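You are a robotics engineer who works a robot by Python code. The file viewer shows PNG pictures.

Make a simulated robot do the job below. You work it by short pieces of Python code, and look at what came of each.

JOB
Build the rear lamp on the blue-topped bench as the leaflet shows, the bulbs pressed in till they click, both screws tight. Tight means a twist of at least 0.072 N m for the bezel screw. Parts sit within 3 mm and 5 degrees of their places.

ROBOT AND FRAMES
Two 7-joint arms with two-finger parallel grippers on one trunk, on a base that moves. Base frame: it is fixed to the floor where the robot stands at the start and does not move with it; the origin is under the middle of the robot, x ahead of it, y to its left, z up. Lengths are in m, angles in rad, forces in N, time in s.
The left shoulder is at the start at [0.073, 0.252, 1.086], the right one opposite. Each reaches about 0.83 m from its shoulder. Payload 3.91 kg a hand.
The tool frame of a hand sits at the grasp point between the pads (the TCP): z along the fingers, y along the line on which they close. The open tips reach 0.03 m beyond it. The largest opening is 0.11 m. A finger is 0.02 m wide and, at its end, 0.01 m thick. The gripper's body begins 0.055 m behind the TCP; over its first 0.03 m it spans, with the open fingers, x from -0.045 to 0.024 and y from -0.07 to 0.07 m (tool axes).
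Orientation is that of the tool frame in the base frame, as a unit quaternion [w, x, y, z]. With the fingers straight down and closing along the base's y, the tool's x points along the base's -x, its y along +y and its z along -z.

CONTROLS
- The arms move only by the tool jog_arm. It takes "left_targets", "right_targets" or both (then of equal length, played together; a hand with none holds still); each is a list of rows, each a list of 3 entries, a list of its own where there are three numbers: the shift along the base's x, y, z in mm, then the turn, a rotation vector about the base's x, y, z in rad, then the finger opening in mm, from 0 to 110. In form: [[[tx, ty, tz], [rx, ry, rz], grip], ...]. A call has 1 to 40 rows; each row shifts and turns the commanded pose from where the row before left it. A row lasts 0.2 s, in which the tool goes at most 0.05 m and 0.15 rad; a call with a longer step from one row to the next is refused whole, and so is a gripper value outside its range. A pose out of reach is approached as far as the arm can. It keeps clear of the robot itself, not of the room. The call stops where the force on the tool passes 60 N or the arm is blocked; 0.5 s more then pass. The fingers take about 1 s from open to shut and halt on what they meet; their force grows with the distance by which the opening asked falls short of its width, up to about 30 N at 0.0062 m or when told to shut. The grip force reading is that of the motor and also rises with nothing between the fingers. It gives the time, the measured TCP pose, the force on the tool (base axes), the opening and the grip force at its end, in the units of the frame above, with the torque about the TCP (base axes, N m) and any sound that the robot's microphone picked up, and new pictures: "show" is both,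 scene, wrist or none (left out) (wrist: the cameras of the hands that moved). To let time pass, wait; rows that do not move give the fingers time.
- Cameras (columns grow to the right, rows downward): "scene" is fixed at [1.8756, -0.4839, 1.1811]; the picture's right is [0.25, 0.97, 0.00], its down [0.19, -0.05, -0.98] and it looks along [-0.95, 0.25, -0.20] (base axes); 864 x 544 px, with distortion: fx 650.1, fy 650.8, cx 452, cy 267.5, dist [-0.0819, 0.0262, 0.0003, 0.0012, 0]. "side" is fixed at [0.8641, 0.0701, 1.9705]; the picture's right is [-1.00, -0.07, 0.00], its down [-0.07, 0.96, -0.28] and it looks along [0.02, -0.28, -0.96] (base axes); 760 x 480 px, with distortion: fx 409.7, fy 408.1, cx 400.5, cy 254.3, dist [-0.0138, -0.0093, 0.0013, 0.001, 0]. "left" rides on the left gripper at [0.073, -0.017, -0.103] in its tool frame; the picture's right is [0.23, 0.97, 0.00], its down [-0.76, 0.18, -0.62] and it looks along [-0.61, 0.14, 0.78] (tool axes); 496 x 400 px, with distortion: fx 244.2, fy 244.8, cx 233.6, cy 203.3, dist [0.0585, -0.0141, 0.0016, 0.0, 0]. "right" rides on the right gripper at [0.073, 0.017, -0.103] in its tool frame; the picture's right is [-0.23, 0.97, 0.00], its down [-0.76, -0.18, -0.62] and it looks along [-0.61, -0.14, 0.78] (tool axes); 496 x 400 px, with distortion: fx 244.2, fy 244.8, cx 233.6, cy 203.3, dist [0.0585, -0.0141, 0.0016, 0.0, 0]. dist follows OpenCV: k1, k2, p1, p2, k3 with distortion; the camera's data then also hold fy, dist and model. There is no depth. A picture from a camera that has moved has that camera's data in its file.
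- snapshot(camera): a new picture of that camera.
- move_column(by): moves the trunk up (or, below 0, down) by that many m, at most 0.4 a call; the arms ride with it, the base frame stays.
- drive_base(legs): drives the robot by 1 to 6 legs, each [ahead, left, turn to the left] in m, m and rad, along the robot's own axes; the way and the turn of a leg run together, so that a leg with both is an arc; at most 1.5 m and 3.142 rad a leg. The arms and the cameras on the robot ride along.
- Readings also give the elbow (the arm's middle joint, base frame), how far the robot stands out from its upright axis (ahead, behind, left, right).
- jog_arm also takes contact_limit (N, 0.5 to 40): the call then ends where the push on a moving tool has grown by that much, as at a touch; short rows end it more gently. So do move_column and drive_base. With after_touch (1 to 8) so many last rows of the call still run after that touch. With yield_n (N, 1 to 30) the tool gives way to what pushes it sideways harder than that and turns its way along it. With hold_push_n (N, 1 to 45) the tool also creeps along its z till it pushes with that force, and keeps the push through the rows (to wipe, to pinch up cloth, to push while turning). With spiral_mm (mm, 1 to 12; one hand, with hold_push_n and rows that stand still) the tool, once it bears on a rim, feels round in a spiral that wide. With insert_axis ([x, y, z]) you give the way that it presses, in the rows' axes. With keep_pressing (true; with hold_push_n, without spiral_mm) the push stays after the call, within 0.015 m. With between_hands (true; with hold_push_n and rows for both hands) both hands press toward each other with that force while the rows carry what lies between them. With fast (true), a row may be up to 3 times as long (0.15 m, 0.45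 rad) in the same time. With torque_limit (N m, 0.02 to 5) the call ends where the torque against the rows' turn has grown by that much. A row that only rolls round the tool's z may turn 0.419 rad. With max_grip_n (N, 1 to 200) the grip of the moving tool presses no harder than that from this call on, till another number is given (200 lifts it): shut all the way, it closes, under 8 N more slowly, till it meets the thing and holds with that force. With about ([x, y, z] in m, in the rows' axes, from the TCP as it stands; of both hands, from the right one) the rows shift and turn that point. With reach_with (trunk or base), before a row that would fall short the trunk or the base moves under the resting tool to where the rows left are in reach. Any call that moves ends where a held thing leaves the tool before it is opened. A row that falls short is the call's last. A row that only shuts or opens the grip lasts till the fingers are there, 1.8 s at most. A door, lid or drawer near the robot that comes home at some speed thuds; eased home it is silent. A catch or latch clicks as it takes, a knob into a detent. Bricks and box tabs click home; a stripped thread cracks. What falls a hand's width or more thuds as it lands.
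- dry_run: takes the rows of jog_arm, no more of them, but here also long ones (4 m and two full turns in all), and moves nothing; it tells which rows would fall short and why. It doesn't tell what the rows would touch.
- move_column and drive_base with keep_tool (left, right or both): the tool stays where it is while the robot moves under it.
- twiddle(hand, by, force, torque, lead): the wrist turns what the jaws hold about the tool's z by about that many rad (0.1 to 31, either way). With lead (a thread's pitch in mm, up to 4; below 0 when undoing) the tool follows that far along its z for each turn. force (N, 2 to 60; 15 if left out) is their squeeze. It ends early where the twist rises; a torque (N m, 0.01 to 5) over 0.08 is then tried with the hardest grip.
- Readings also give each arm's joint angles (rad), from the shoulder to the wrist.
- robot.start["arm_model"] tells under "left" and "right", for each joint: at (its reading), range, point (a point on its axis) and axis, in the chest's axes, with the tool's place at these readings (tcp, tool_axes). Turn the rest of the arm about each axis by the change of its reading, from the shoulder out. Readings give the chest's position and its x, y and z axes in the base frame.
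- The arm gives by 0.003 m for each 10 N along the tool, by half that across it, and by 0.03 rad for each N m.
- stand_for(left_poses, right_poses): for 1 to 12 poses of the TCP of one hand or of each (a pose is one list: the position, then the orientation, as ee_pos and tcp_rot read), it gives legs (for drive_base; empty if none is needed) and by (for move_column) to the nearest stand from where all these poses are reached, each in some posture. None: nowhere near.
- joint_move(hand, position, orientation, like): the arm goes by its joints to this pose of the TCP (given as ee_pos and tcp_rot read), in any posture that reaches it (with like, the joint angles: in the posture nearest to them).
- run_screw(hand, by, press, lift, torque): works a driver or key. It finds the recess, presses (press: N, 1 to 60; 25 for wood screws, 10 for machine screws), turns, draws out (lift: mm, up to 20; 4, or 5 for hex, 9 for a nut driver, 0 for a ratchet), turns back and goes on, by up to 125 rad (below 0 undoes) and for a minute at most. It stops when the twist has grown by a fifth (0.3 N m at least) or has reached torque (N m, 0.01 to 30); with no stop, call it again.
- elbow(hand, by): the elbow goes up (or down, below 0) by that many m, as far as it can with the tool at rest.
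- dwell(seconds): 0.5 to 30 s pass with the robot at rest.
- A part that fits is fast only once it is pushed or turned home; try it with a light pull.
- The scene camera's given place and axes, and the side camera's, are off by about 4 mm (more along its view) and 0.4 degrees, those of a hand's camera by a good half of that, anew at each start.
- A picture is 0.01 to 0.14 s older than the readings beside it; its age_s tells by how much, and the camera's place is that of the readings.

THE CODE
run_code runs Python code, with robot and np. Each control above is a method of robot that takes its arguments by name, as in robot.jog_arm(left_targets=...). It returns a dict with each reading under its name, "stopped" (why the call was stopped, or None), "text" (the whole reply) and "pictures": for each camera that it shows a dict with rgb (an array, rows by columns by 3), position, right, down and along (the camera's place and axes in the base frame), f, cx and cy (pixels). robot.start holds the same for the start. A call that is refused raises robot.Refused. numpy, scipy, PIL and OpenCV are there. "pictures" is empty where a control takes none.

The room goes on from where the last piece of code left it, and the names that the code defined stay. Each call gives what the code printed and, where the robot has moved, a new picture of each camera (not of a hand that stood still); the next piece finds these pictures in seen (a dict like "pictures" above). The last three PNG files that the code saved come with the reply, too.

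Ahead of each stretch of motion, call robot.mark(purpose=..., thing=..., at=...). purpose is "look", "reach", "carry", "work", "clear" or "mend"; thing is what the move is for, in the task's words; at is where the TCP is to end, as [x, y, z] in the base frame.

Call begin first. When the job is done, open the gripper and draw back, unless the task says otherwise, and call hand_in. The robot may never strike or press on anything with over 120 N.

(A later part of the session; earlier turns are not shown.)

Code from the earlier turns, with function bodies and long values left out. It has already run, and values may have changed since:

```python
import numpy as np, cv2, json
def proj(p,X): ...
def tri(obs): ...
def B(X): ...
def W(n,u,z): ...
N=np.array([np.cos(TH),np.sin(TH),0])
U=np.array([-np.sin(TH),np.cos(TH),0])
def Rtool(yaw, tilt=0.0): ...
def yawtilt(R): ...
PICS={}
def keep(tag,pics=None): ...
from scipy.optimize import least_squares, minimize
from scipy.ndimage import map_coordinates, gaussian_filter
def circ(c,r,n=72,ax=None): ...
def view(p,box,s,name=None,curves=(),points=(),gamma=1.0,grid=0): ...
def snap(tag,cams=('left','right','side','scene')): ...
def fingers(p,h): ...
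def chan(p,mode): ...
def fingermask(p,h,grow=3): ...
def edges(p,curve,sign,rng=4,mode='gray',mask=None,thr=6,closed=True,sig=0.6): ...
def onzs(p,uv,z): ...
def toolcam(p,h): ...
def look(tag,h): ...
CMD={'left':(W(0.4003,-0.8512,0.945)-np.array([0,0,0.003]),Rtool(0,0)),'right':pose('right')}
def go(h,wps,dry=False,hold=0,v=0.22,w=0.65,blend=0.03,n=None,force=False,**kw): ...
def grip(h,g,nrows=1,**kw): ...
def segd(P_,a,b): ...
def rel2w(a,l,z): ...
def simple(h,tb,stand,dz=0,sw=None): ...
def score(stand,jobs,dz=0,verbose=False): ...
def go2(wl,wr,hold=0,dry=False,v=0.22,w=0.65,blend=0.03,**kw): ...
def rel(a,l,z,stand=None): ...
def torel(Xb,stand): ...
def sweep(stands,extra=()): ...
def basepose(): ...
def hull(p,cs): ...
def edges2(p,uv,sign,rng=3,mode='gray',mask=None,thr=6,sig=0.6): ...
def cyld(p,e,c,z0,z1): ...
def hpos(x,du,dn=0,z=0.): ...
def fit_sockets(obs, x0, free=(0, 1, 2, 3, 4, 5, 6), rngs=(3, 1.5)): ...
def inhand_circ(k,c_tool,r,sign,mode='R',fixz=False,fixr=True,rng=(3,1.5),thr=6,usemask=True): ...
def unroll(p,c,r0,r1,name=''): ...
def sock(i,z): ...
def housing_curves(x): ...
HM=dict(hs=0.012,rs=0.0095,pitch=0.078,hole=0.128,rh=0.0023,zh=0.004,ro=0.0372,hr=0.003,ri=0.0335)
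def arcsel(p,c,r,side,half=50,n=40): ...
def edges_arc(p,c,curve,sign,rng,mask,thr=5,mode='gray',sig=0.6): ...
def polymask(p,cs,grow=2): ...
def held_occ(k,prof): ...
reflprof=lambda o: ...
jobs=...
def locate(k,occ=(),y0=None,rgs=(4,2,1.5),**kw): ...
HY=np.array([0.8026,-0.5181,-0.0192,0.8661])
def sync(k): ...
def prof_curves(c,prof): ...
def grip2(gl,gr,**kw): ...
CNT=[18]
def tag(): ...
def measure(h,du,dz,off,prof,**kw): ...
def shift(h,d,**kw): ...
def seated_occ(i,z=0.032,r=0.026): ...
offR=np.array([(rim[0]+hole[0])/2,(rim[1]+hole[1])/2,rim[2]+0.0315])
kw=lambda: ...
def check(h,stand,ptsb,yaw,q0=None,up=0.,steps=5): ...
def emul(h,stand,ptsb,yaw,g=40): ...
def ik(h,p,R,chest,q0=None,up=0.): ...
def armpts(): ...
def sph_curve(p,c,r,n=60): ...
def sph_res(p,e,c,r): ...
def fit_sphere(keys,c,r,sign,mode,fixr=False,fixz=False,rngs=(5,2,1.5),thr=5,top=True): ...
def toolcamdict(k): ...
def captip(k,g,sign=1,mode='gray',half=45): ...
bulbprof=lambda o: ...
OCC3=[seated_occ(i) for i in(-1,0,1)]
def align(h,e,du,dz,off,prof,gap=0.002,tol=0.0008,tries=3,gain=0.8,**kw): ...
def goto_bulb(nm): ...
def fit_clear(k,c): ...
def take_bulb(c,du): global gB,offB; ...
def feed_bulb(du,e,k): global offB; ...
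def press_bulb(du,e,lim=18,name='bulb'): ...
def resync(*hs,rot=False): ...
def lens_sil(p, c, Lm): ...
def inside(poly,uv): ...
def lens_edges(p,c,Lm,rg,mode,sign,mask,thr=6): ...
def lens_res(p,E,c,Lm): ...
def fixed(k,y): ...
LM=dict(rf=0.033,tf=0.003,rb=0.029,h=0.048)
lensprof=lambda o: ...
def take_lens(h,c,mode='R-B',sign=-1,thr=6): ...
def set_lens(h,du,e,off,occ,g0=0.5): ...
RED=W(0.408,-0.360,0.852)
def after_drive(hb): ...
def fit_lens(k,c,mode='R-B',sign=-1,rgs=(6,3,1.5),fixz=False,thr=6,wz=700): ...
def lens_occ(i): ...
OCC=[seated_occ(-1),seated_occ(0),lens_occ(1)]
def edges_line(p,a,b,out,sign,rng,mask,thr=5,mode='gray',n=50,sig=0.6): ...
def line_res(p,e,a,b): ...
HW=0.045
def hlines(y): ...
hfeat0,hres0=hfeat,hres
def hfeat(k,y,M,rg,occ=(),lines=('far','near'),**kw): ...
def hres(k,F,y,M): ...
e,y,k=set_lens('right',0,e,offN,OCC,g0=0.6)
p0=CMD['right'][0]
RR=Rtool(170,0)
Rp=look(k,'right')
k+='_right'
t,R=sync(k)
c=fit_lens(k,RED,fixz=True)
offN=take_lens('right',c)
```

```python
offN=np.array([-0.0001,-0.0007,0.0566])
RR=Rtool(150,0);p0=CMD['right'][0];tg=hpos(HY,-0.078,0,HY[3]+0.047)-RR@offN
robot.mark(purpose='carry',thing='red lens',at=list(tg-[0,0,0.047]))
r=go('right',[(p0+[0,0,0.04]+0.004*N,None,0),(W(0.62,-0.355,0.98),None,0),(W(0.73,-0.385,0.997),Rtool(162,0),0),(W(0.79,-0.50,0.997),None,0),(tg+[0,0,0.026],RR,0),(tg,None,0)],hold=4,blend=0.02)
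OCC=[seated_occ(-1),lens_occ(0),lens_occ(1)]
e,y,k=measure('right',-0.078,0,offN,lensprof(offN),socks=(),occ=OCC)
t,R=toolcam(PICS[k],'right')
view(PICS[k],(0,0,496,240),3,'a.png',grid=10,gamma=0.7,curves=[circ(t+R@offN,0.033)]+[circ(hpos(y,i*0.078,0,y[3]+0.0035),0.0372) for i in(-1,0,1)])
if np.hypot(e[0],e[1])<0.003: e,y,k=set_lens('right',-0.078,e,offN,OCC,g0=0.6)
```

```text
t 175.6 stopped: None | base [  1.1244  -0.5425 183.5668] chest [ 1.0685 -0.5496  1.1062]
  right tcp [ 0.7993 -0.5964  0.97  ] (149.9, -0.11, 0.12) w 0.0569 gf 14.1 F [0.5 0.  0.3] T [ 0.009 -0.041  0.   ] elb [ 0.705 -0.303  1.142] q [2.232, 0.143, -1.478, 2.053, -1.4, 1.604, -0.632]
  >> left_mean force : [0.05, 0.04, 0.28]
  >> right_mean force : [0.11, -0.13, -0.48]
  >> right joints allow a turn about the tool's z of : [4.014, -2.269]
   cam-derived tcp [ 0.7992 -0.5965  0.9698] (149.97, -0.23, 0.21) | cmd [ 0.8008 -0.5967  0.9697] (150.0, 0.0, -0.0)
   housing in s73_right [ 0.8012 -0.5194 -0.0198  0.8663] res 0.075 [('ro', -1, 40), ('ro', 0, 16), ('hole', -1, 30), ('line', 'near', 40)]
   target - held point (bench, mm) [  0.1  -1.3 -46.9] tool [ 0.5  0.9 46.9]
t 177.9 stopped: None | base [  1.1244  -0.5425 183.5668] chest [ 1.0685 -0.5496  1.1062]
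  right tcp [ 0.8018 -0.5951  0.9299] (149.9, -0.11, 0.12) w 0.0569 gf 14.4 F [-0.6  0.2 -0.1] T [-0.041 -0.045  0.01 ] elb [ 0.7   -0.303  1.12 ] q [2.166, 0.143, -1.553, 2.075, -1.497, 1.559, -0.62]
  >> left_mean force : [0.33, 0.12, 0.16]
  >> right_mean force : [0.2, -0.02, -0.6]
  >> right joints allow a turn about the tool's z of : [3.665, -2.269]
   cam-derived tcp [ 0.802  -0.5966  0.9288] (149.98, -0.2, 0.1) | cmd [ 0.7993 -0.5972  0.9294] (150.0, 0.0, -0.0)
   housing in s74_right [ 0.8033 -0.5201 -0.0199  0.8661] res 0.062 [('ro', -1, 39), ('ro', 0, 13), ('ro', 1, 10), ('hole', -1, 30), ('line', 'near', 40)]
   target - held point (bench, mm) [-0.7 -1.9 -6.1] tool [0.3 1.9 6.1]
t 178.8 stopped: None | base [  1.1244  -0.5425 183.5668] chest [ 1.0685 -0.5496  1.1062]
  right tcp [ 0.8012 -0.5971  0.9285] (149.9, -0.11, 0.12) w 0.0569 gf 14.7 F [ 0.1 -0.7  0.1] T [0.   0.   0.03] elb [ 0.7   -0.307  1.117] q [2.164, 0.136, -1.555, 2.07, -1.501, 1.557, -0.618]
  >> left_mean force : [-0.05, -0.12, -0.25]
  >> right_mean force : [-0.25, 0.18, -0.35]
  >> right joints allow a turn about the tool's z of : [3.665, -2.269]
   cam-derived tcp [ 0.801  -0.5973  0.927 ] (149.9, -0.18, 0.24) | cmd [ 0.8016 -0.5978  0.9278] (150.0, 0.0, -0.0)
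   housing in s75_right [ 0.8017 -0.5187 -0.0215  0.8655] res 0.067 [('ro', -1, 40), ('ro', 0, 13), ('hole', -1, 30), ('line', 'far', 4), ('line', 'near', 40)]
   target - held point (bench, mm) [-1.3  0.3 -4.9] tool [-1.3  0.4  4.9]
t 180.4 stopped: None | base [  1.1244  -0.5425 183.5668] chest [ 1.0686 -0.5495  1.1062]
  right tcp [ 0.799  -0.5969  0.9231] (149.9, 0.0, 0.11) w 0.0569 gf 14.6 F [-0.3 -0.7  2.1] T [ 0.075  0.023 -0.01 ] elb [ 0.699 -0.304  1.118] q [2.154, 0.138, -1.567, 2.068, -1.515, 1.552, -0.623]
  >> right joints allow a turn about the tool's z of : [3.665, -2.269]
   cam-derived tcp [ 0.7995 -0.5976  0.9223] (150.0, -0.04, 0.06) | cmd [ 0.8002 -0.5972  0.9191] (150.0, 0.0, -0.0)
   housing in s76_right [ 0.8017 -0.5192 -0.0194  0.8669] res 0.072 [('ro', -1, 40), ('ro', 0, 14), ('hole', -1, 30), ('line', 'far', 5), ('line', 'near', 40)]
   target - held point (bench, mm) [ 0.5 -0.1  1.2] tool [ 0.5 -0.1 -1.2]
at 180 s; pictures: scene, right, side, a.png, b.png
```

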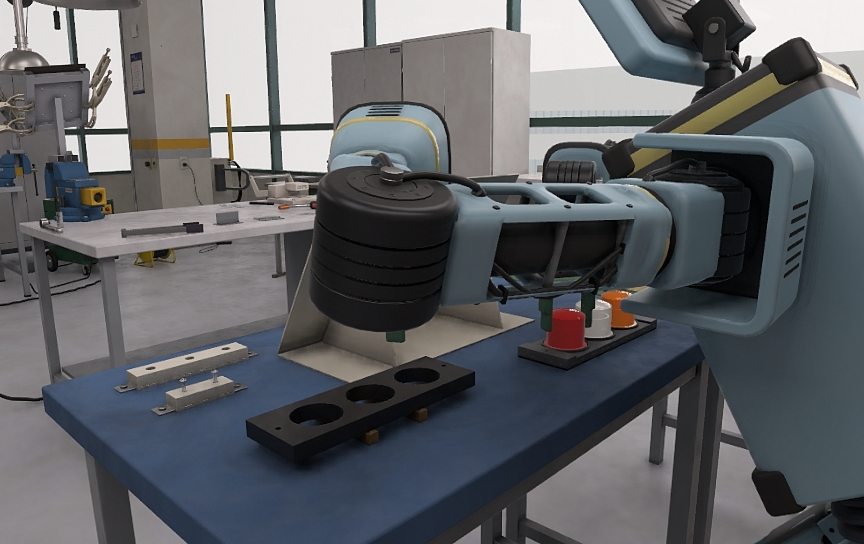

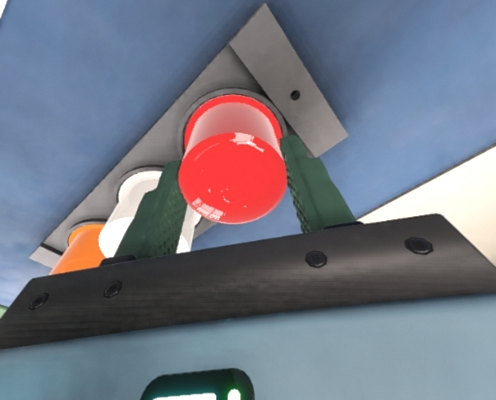

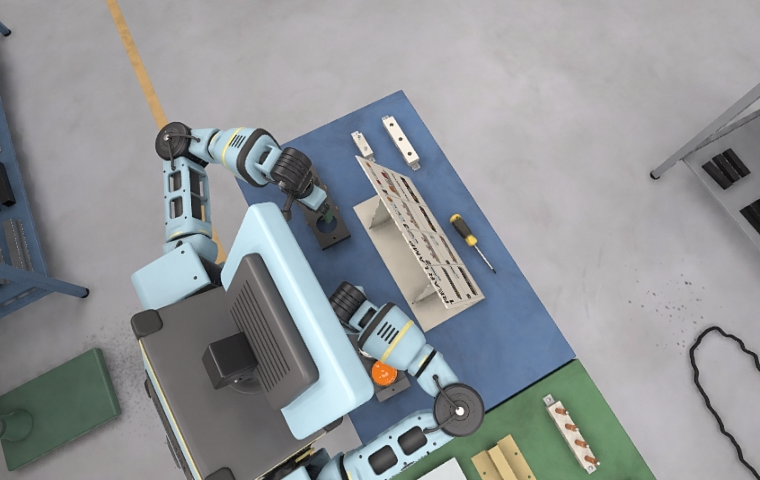

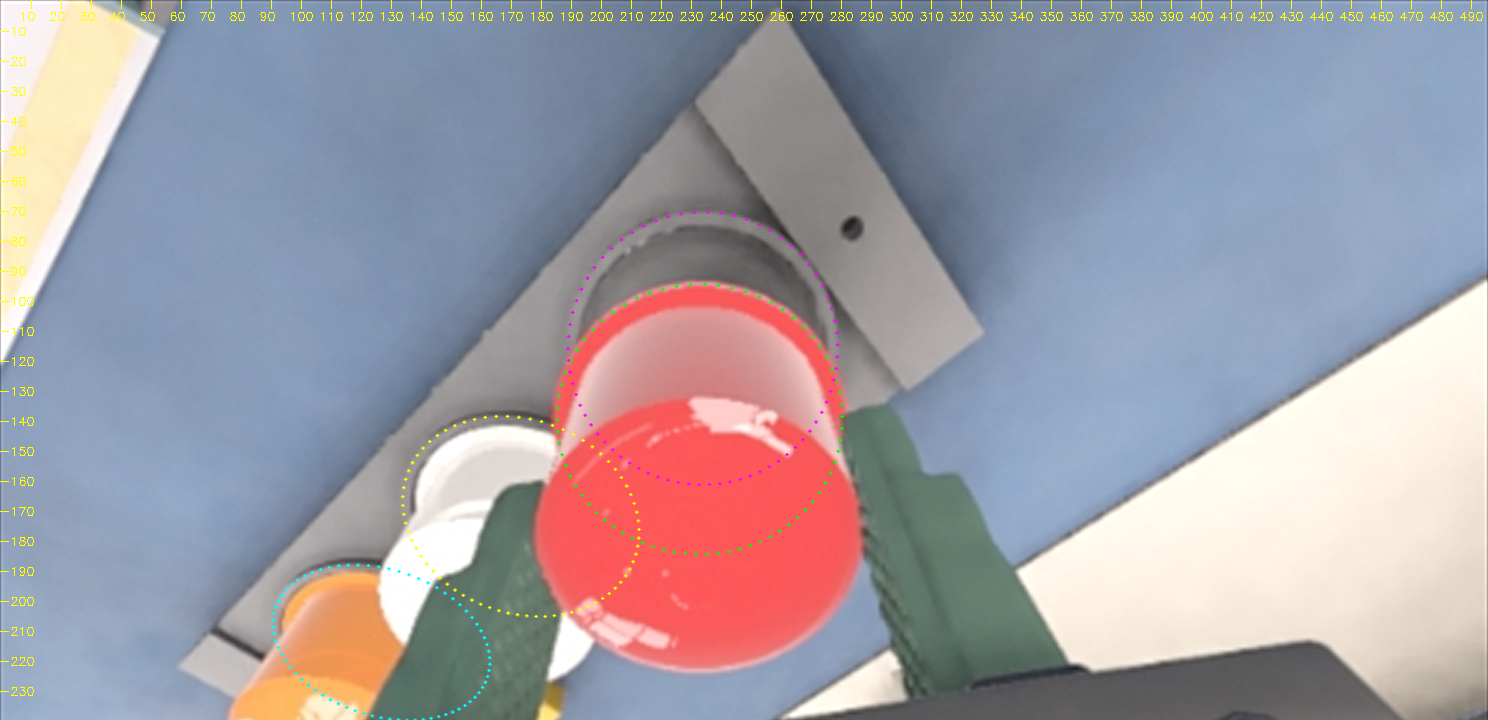

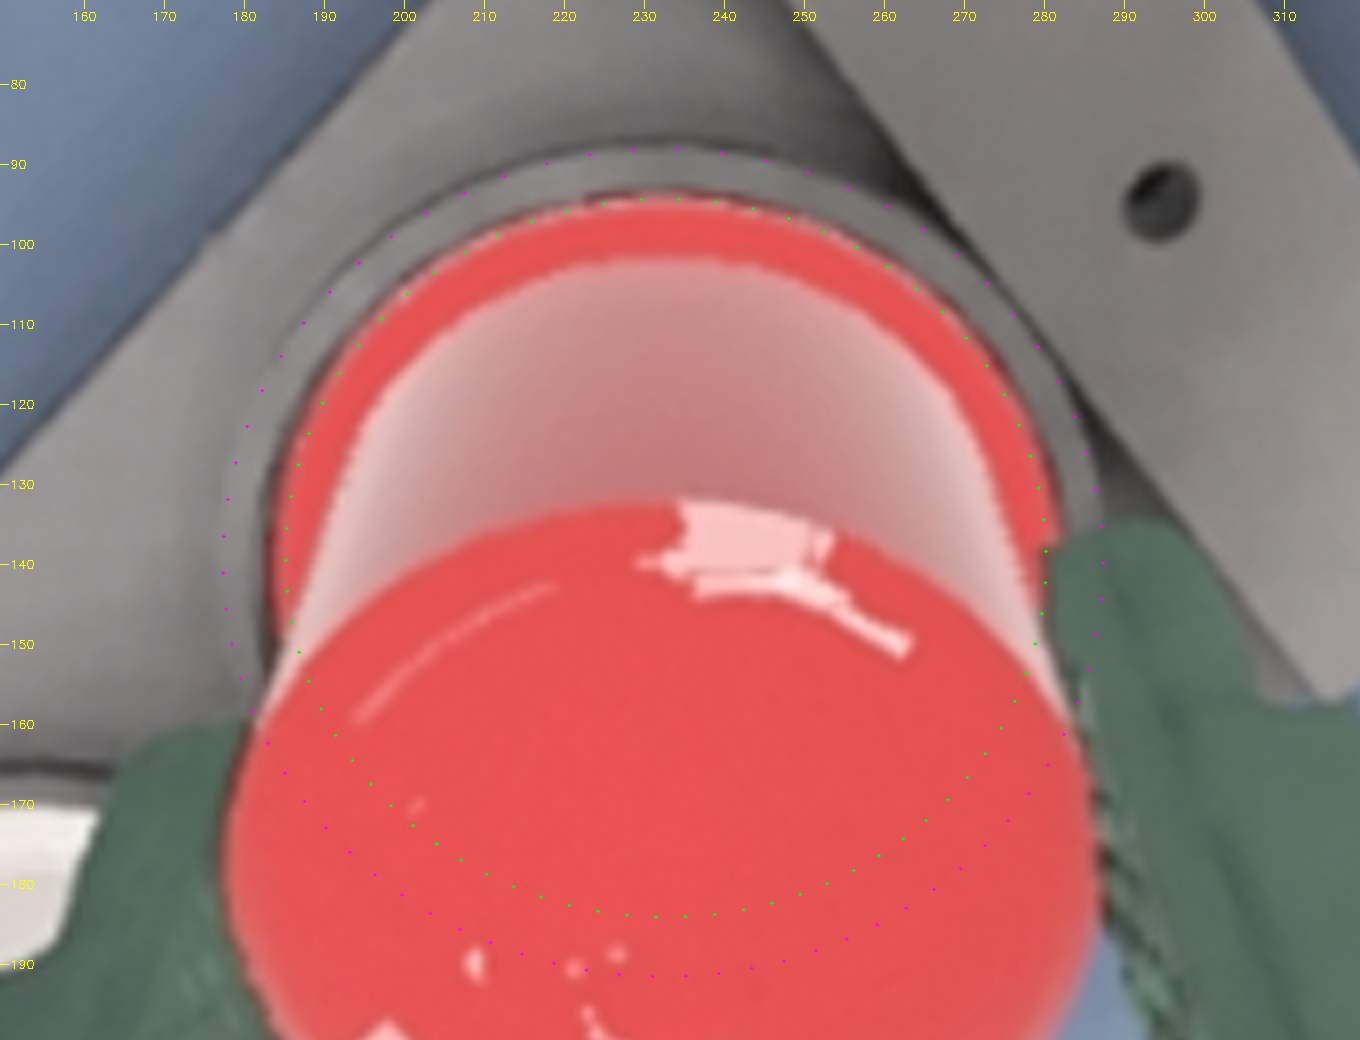

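```python
snap('s77',('left',));CNT[0]=77
BM=dict(hl=0.14,hw=0.045,t=0.017,rh=0.0303,pitch=0.078,hole=0.128,rs=0.003)
def bpos(x,du,dn=0,dz=0.): return hpos(x,du,dn,x[3]+dz)   # x: n,u,yaw,z of the top
def bfeat(k,x,M,rg,occ=(),thr=4):
    p=PICS[k];m=fingermask(p,k.split('_')[1]);F=[]
    for o in occ: m=m|polymask(p,o)
    for i in(-1,0,1):
        c=bpos(x,i*M['pitch'])
        if (c-p['position'])@p['along']>0.06: F.append(('big',i,edges(p,circ(c,M['rh'],90),1,rg,'R',m,thr)))
    for s in(-1,1):
        c=bpos(x,s*M['hole'])
        if (c-p['position'])@p['along']>0.06: F.append(('small',s,edges(p,circ(c,M['rs'],30),1,min(rg,3),'R',m,thr)))
    for nm,(a,b,out) in blines(x,M).items():
        vis=(np.array(p['position'])-a)@out>0
        F.append(('line',nm,edges_line(p,a,b,out,-1 if vis else 1,rg,m,thr,'R' if vis else 'B-R',n=50)))
    return [f for f in F if len(f[2])>5]
def blines(x,M):
    hl,hw=M['hl'],M['hw'];m=0.004
    return {'+n':(bpos(x,-hl+m,hw),bpos(x,hl-m,hw),N),'-n':(bpos(x,-hl+m,-hw),bpos(x,hl-m,-hw),-N),'+u':(bpos(x,hl,-hw+m),bpos(x,hl,hw-m),U),'-u':(bpos(x,-hl,-hw+m),bpos(x,-hl,hw-m),-U)}
def bres(k,F,x,M):
    p=PICS[k];out=[]
    for ty,i,e in F:
        if ty=='line': a,b,_=blines(x,M)[i];out.append(line_res(p,e,a,b))
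        else: out.append(np.linalg.norm(onzs(p,e,x[3])[:,:2]-bpos(x,i*(M['pitch'] if ty=='big' else M['hole']))[:2],axis=1)-(M['rh'] if ty=='big' else M['rs']))
    return np.concatenate(out)*1000
def bcurves(x,M=None):
    M=M or BM;return [np.concatenate([circ(bpos(x,i*0.078),M['rh']) for i in(-1,0,1)]),np.concatenate([circ(bpos(x,s*0.128),M['rs'],14) for s in(-1,1)]),np.concatenate([np.linspace(a,b,50) for a,b,_ in blines(x,M).values()])]
h2=tri([(PICS['s62_left'],(208,136)),(PICS['s77_left'],(143,70)),(PICS['s11_left'],(460.7,187))]);h1=tri([(PICS['s17_left'],(216.6,92.2)),(PICS['s10_left'],(376,218.5))]);print(B(h2[0]),h2[1],B(h1[0]),h1[1])
b1,b2_=B(h1[0]),B(h2[0]);BX=np.array([(b1[0]+b2_[0])/2,(b1[1]+b2_[1])/2,-np.arctan2(b2_[0]-b1[0],b2_[1]-b1[1]),(b1[2]+b2_[2])/2]);print(BX)
keys=['s62_left','s77_left','s17_left','s55_left'];Xs={k:BX.copy() for k in keys};names=['hl','hw','rh','rs']
for rg in(5,3,1.5):
    Fs={k:bfeat(k,Xs[k],BM,rg) for k in keys}
    def f(v):
        M=dict(BM,**dict(zip(names,v[:4])));w=v[4:].reshape(-1,4)
        return np.concatenate([bres(k,Fs[k],w[i],M) for i,k in enumerate(keys)])
    s=least_squares(f,np.r_[[BM[n] for n in names],np.concatenate([Xs[k] for k in keys])],loss='soft_l1',f_scale=0.2,x_scale=1e-3)
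    BM.update(zip(names,s.x[:4]));Xs=dict(zip(keys,s.x[4:].reshape(-1,4)))
print({k:round(float(v),5) for k,v in BM.items()},np.median(np.abs(s.fun)))
for k in keys: print(k,Xs[k],[(a,b,len(c)) for a,b,c in Fs[k]])
x=Xs['s55_left'];P_=PICS['s55_left']
view(P_,(280,120,496,290),6,'a.png',grid=10,gamma=0.6,curves=bcurves(x)+[np.linspace(bpos(x,0.14,0.045,-0.016),bpos(x,0.14,-0.045,-0.016),30),np.linspace(bpos(x,0.14,0.045,-0.016),bpos(x,-0.14,0.045,-0.016),60)])
view(PICS['s77_left'],(90,0,400,260),4.5,'b.png',grid=10,gamma=0.6,curves=bcurves(Xs['s77_left']))
```

```text
[ 0.7581 -0.8274  0.8863] [0.0014, 0.0007, 0.0015] [ 0.7576 -1.0839  0.8851] [0.0005, 0.0005]
[ 0.7579 -0.9557 -0.0017  0.8857]
{'hl': 0.13984, 'hw': 0.04467, 't': 0.017, 'rh': 0.02957, 'pitch': 0.078, 'hole': 0.128, 'rs': 0.00318} 0.11052133729976335
s62_left [ 0.7576 -0.9558  0.0056  0.8859] [('big', -1, 70), ('big', 0, 73), ('big', 1, 86), ('small', 1, 30), ('line', '+n', 33), ('line', '-n', 44), ('line', '+u', 50)]
s77_left [ 0.7581 -0.9542  0.0063  0.8847] [('big', -1, 45), ('big', 0, 80), ('big', 1, 89), ('small', 1, 30), ('line', '+n', 39), ('line', '-n', 45), ('line', '+u', 49), ('line', '-u', 8)]
s17_left [ 0.7564 -0.9557  0.0064  0.8855] [('big', -1, 89), ('big', 0, 37), ('small', -1, 30), ('line', '+n', 7), ('line', '-n', 27), ('line', '-u', 50)]
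s55_left [ 0.7591 -0.9548  0.008   0.8851] [('big', -1, 27), ('big', 0, 87), ('big', 1, 63), ('line', '+n', 25), ('line', '-n', 14), ('line', '+u', 18)]
at 180 s; pictures: a.png, b.png
```

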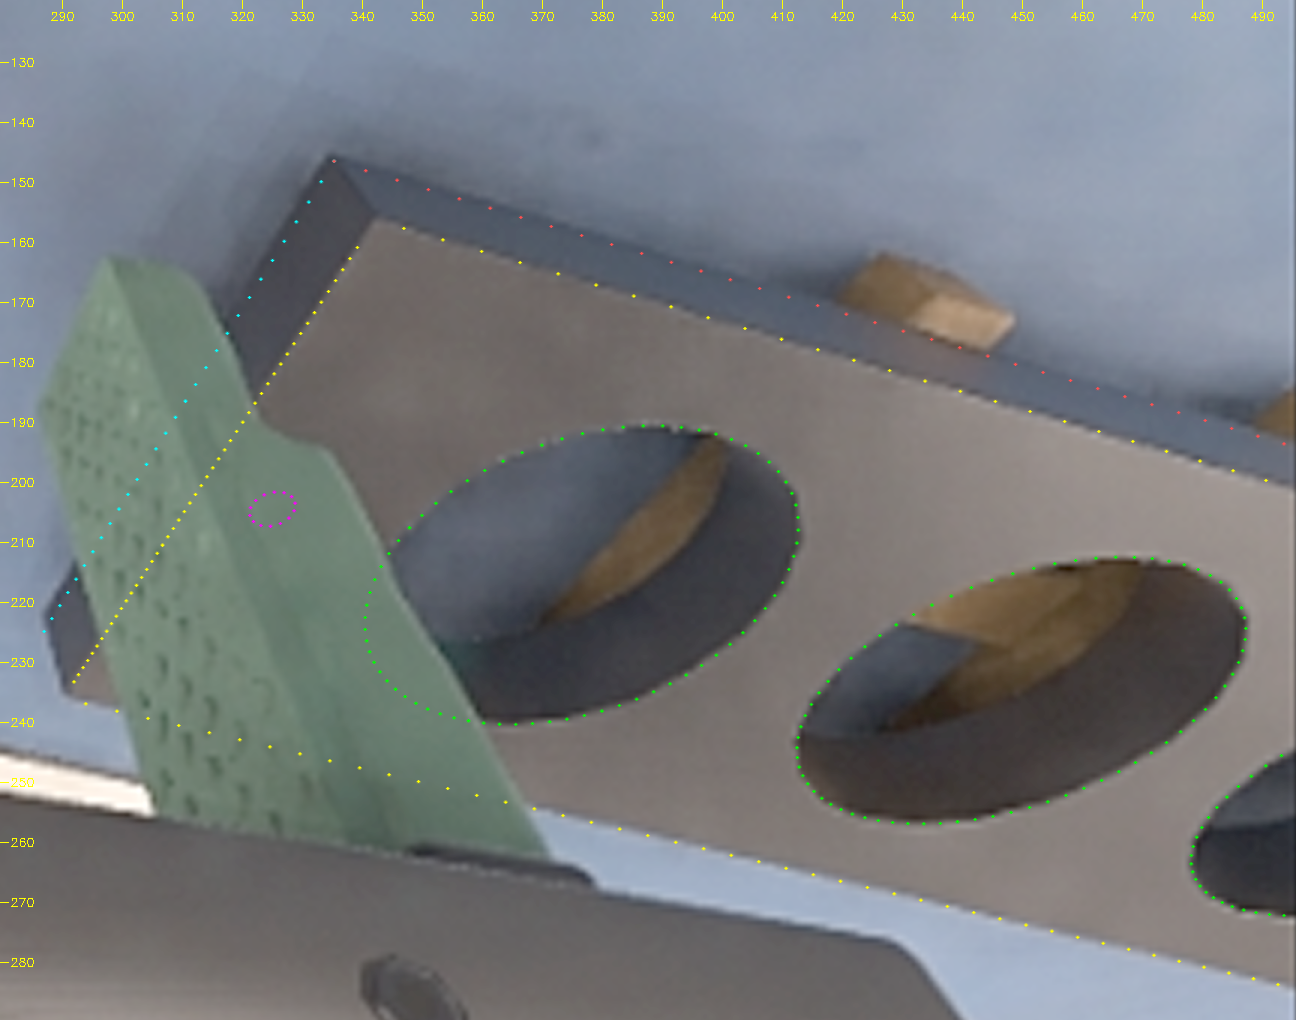

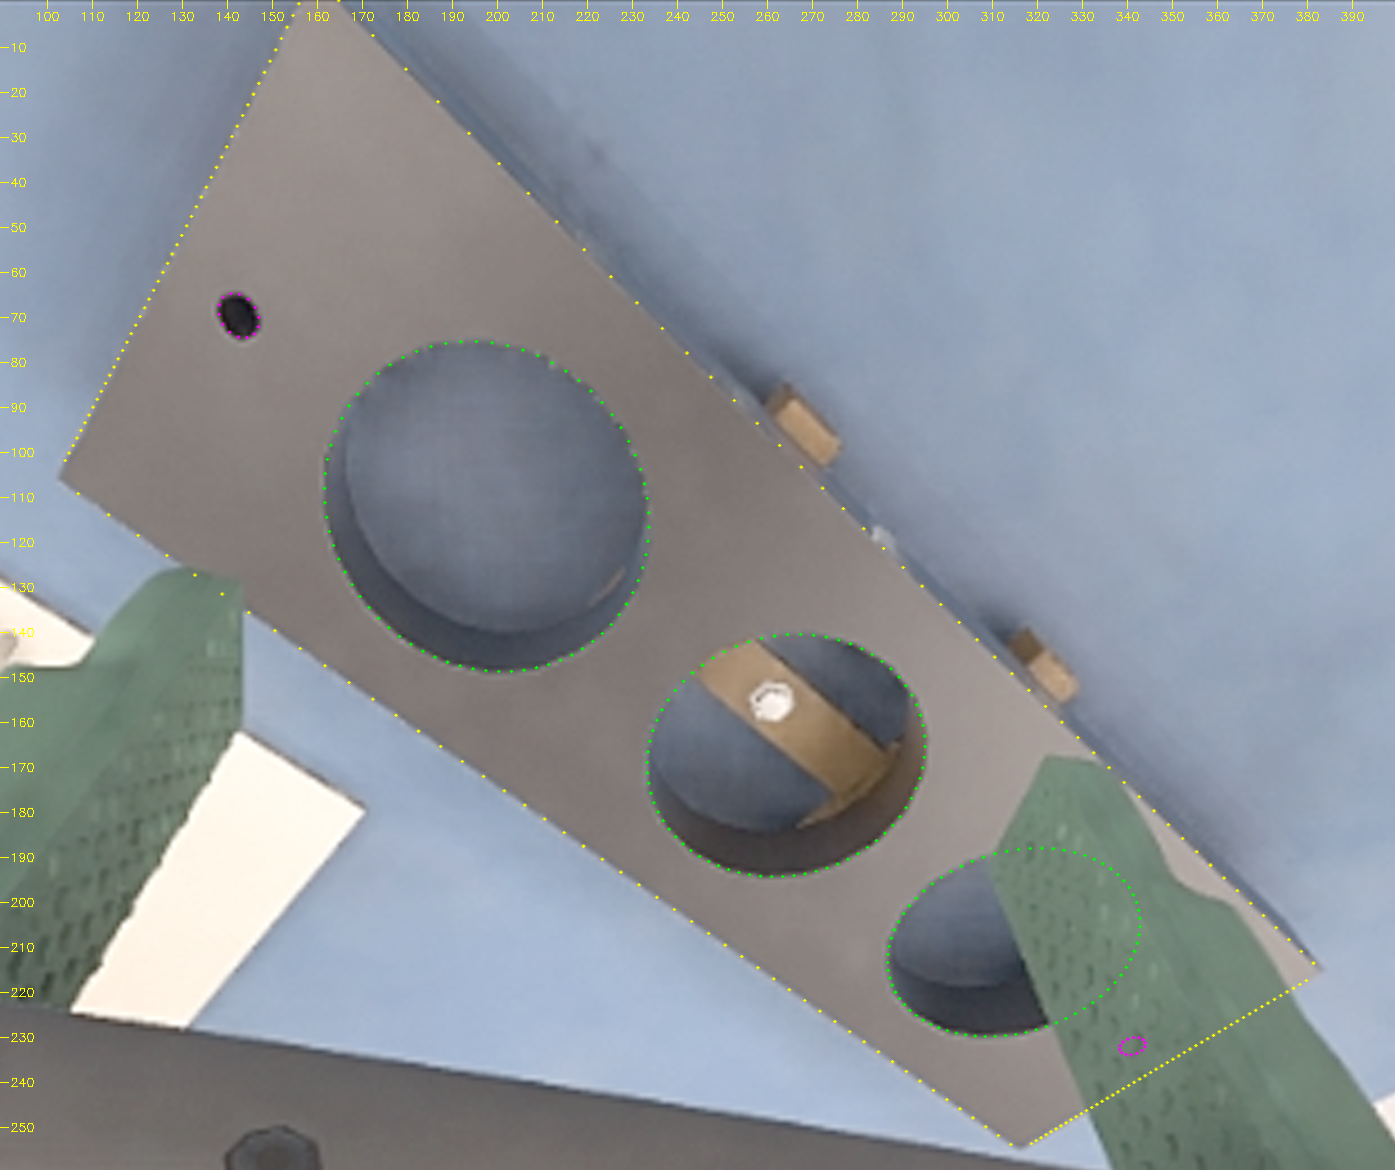

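```python
BM['t']=0.018;BX=np.array([0.758,-0.9551,0.0065,0.8853])
robot.mark(purpose='clear',thing='red lens',at=list(W(0.74,-0.22,1.0)))
r=grip('right',66)
p0=CMD['right'][0];resync('left')
RZ=Rtool(270+np.degrees(BX[2]),0)
robot.mark(purpose='reach',thing='bezel',at=list(bpos(BX,0,0,0.016)))
wl=[(bpos(BX,0,0,0.075),RZ,106),(bpos(BX,0,0,0.05),None,106)]
wr=[(p0+[0,0,0.062],None,66),(W(0.765,-0.42,1.0),Rtool(170,0),80),(W(0.74,-0.22,1.0),Rtool(180,0),100)]
r=go2(wl,wr,hold=2,blend=0.02)
k=tag();L=look(k,'left');Rp=look(k,'right');k+='_left'
def fit_bezel(k,x,rgs=(5,2,1.5),occ=(),wz=100,thr=4):
    x=np.array(x);z0=x[3]
    for rg in rgs:
        F=bfeat(k,x,BM,rg,occ,thr)
        s=least_squares(lambda v:np.r_[bres(k,F,v,BM),(v[3]-z0)*wz],x,loss='soft_l1',f_scale=0.2,x_scale=1e-3);x=s.x
    t,R=toolcam(PICS[k],k.split('_')[1]);print('   bezel',x,'tool',R.T@(bpos(x,0)-t),'yaw rel',round(np.degrees(x[2])-(yawtilt(R)[0]+90),2),round(float(np.median(np.abs(s.fun))),3),[(a,b,len(c)) for a,b,c in F]);return x
x=fit_bezel(k,BX)
view(L,(60,0,420,260),4,'a.png',grid=10,gamma=0.7,curves=bcurves(x))
keep('s78f',robot.snapshot(camera='scene')['pictures'])
view(PICS['s78f_scene'],(500,270,680,390),7,'b.png',grid=10,gamma=0.6)
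```

```text
t 181.0 stopped: None | base [  1.1244  -0.5425 183.5668] chest [ 1.0685 -0.5496  1.1061]
  right tcp [ 0.7998 -0.5981  0.9211] (149.9, 0.0, 0.11) w 0.0659 gf 0.2 F [-0.1 -0.5  0.7] T [0.05  0.004 0.   ] elb [ 0.699 -0.307  1.112] q [2.152, 0.138, -1.571, 2.068, -1.518, 1.552, -0.621]
  >> left_mean force : [-0.1, 0.41, 0.13]
  >> right_mean force : [0.03, -0.27, 0.76]
  >> right joints allow a turn about the tool's z of : [3.665, -2.269]
t 184.4 stopped: None | base [  1.1244  -0.5425 183.5668] chest [ 1.0667 -0.5491  1.1036]
  left tcp [ 0.7583 -0.9541  0.9364] (-89.67, 0.0, 0.0) w 0.1053 gf 0.0 F [-0.9 -0.3  0.5] T [ 0.003 -0.014  0.01 ] elb [ 1.006 -1.133  1.093] q [1.96, 1.421, -1.311, 2.196, -1.515, 1.682, -0.853]
  right tcp [ 0.7376 -0.2189  0.9982] (-179.97, 0.0, 0.0) w 0.1003 gf 0.1 F [ 0.8 -0.5 -0.2] T [ 0.008 -0.005  0.01 ] elb [0.92  0.016 1.096] q [2.028, 1.37, -1.147, 2.286, -1.342, 1.845, -2.133]
  >> left_mean force : [0.03, -0.15, -0.34]
  >> right_mean force : [-0.16, 0.2, 0.17]
  >> left joints allow a turn about the tool's z of : [2.094, -3.84]
  >> right joints allow a turn about the tool's z of : [5.061, -0.873]
   cam-derived tcp [ 0.7571 -0.955   0.9348] (-89.78, -0.09, -0.04) | cmd [ 0.758  -0.9551  0.9353] (-89.63, 0.0, -0.0)
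   cam-derived tcp [ 0.7389 -0.2192  0.9981] (-179.82, -0.06, -0.02) | cmd [ 0.74 -0.22  1.  ] (180.0, 0.0, 0.0)
   bezel [ 0.7549 -0.9535  0.0034  0.8849] tool [ 0.0014 -0.0022  0.0499] yaw rel -0.03 0.151 [('big', -1, 55), ('big', 0, 82), ('big', 1, 39), ('line', '+n', 31), ('line', '-n', 24)]
at 184 s; pictures: scene, right, left, side, a.png, b.png
```

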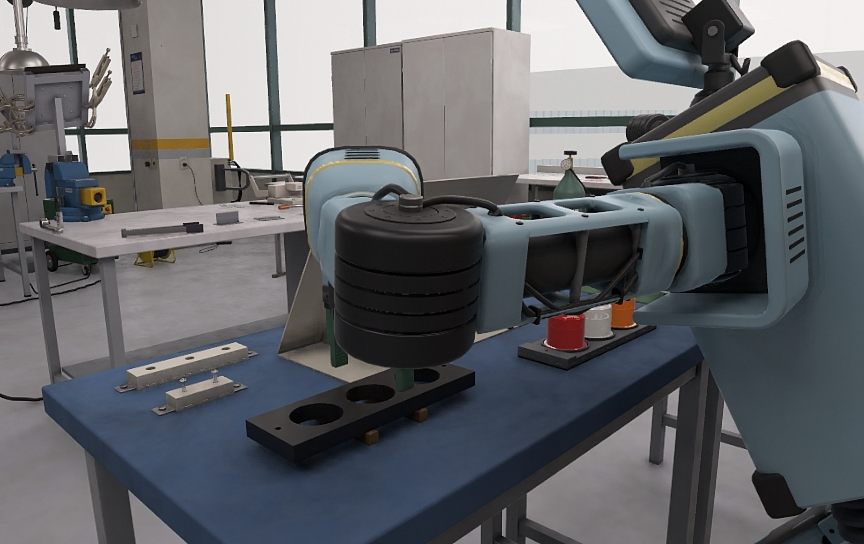

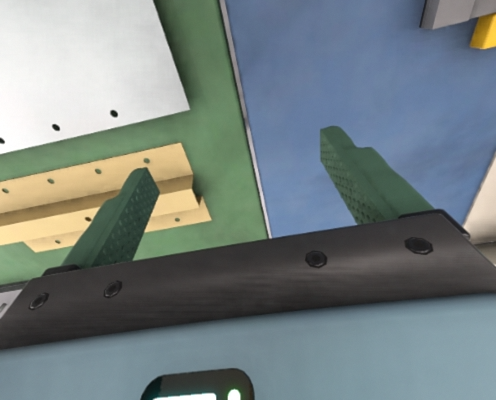

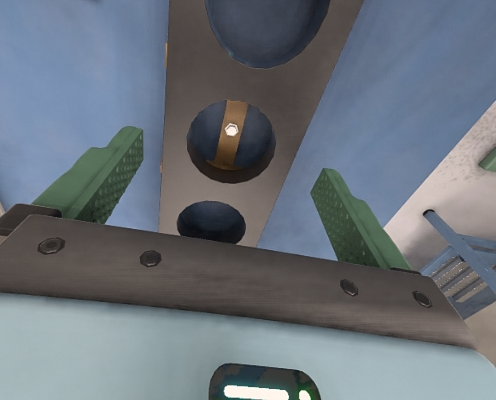

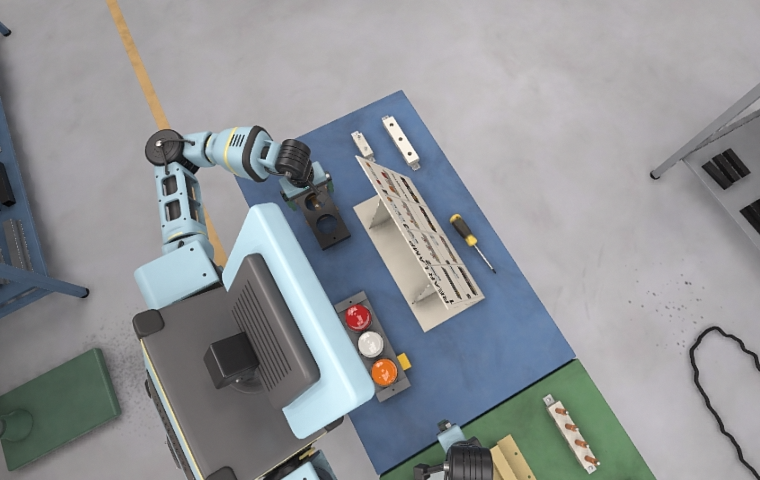

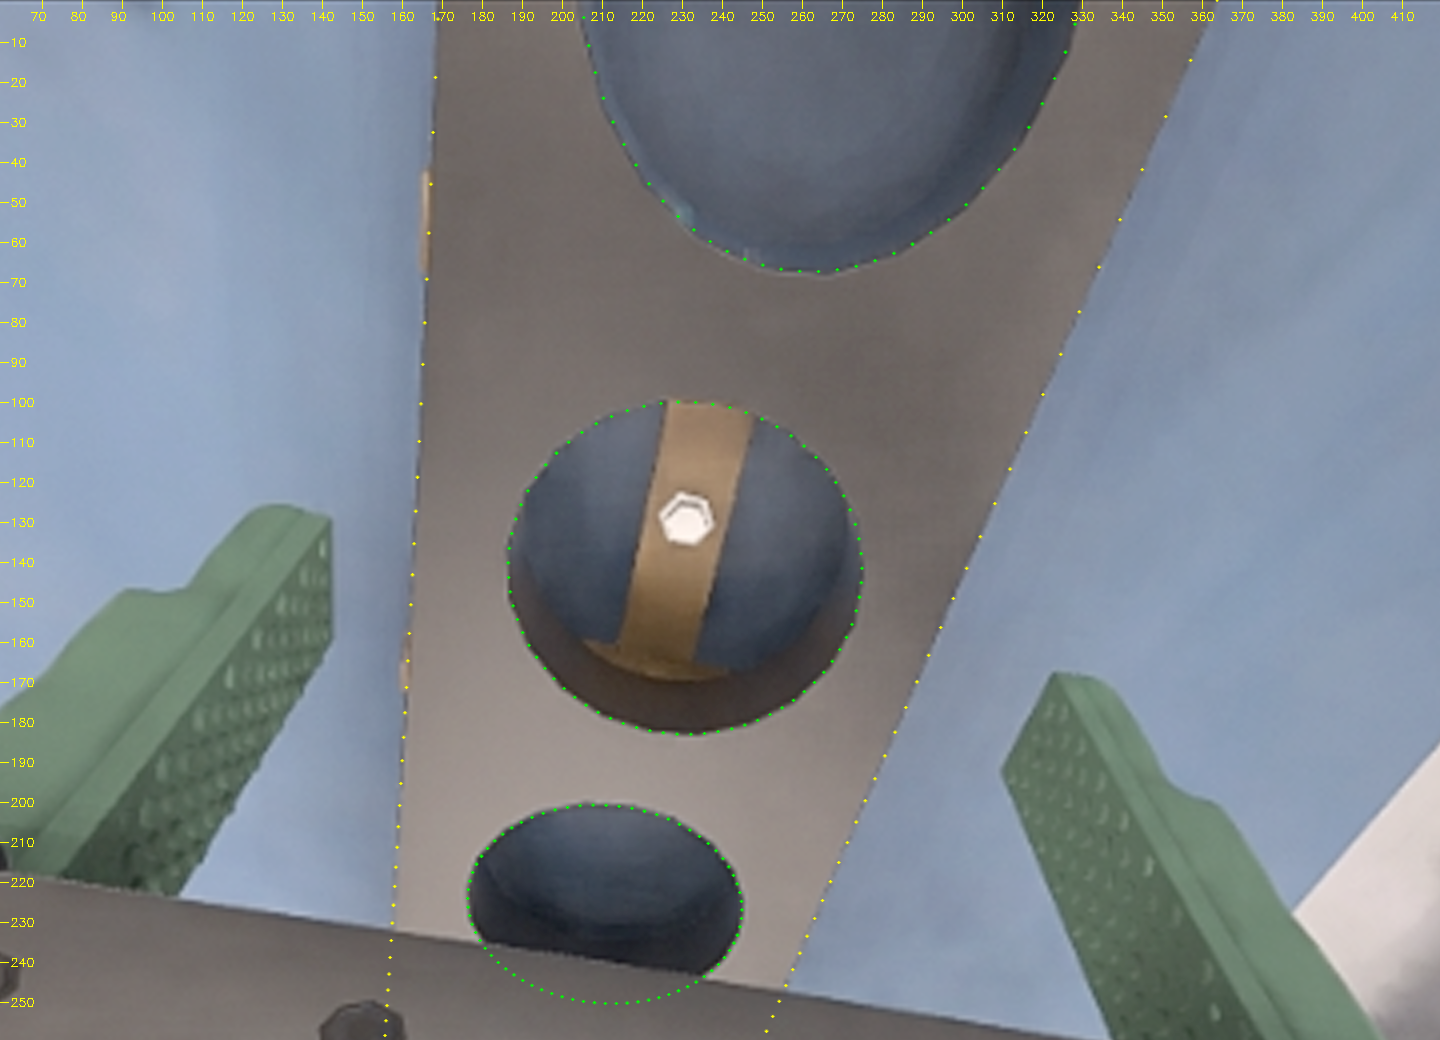

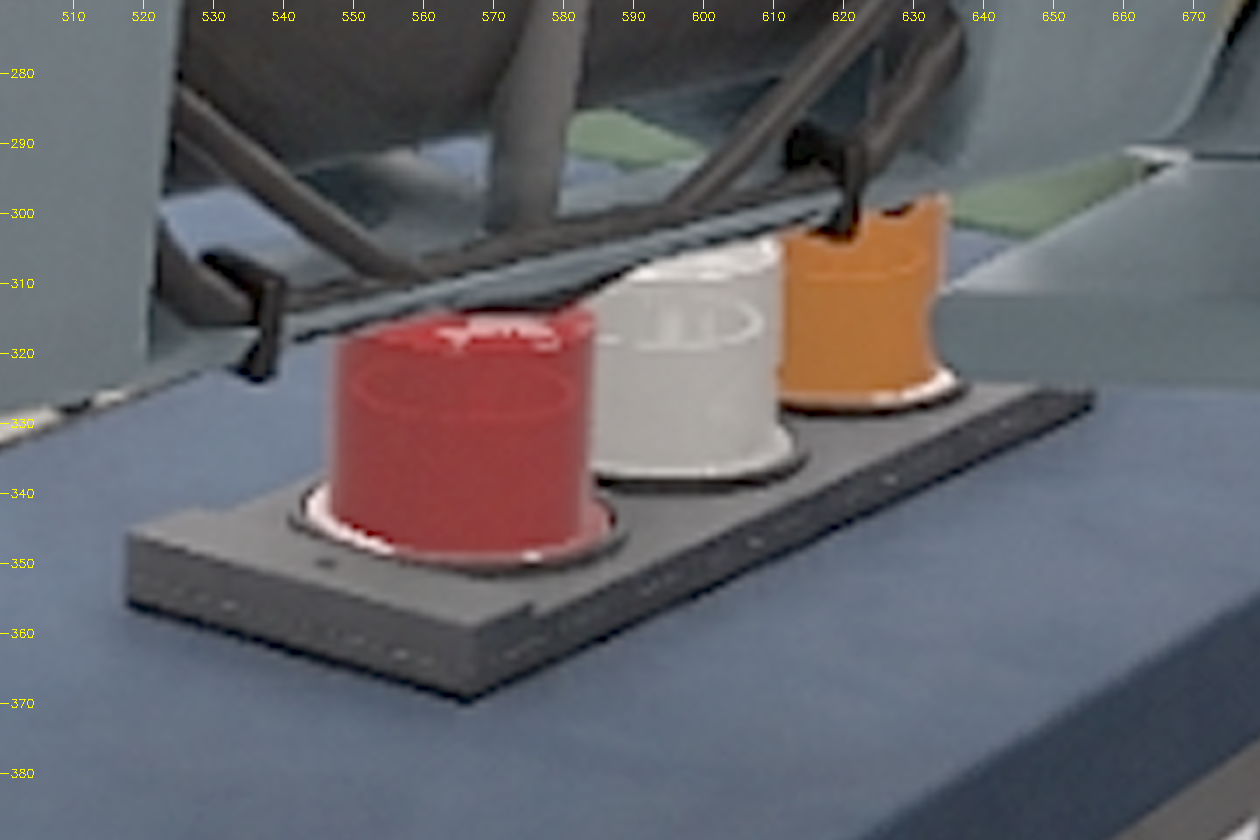

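```python
import inspect
k='s78_left';p=PICS[k]
view(p,(0,0,496,400),2,'a.png',curves=bcurves(x)+fingers(p,'left'))
view(p,(0,0,496,400),2,'b.png')
```

```text
at 184 s; pictures: a.png, b.png
```

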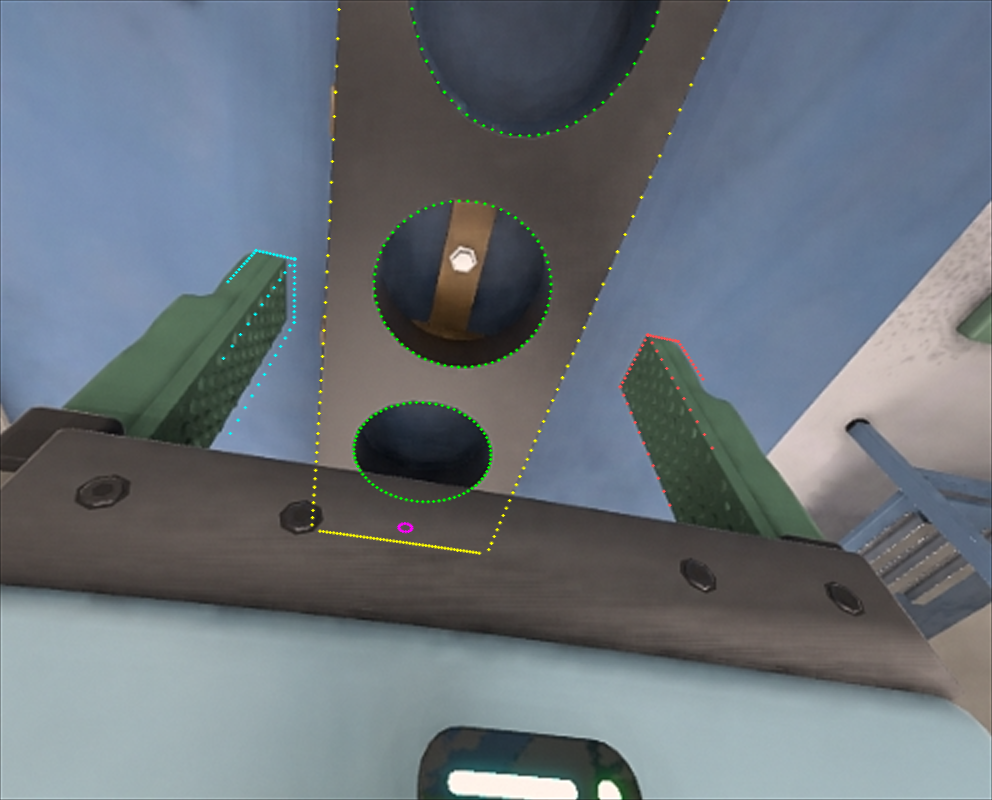

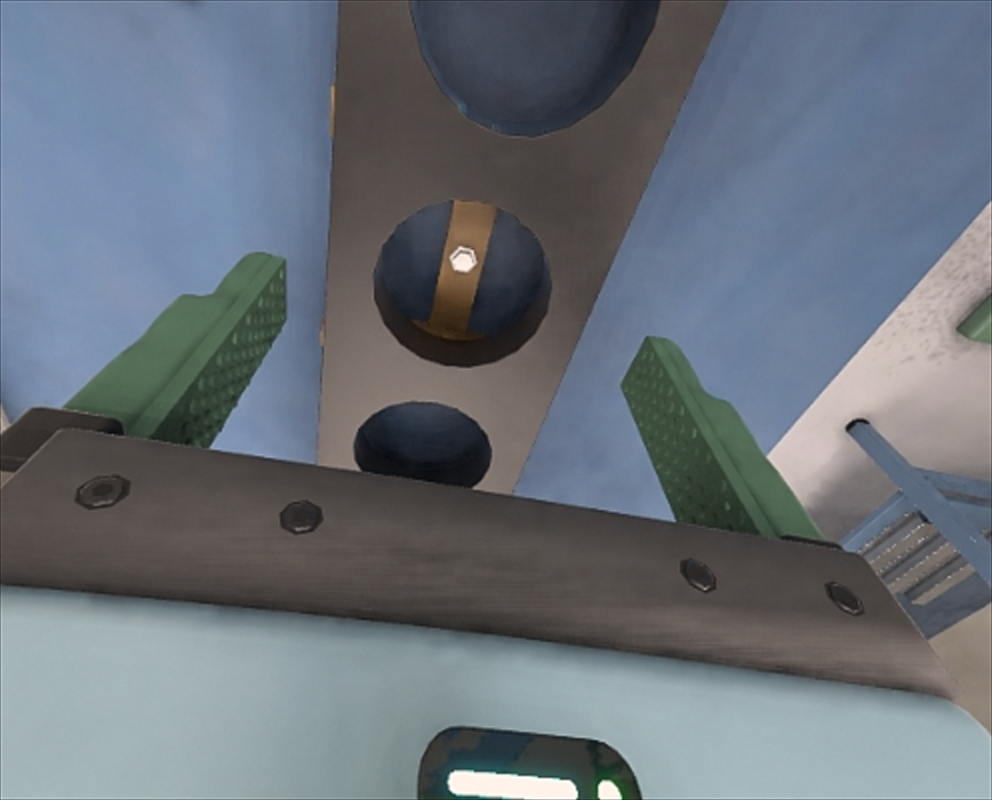

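```python
t,R=sync('s78_left')
c=bpos(x,0)
e=R.T@(c-t);print(e)
tgt=t+R@np.array([e[0],e[1]+0.0005,e[2]-0.016])
robot.mark(purpose='reach',thing='bezel',at=[float(v) for v in tgt])
r=go('left',[(tgt,None,102)],hold=1,v=0.10)
tg_=tag();p=look(tg_,'left');k=tg_+'_left'
x=fit_bezel(k,x)
view(p,(0,0,496,400),2,'a.png',curves=bcurves(x)+fingers(p,'left'))
```

```text
[ 0.0014 -0.0022  0.0499]
t 185.5 stopped: None | base [  1.1244  -0.5425 183.5668] chest [ 1.0657 -0.5501  1.0952]
  left tcp [ 0.7546 -0.955   0.9026] (-89.72, 0.15, 0.21) w 0.1025 gf 0.1 F [-0.2  0.4  1. ] T [ 0.008  0.031 -0.06 ] elb [ 1.009 -1.132  1.078] q [1.908, 1.415, -1.333, 2.194, -1.569, 1.623, -0.857]
  >> left joints allow a turn about the tool's z of : [2.094, -3.84]
   cam-derived tcp [ 0.755  -0.9553  0.9016] (-89.71, -0.0, 0.15) | cmd [ 0.7554 -0.9536  0.9009] (-89.63, 0.0, -0.0)
   bezel [ 0.7559 -0.9544  0.0042  0.8848] tool [0.0009 0.0008 0.0169] yaw rel -0.05 0.144 [('big', -1, 18), ('big', 0, 77), ('big', 1, 41), ('line', '+n', 25), ('line', '-n', 20)]
at 186 s; pictures: scene, left, side, a.png
```

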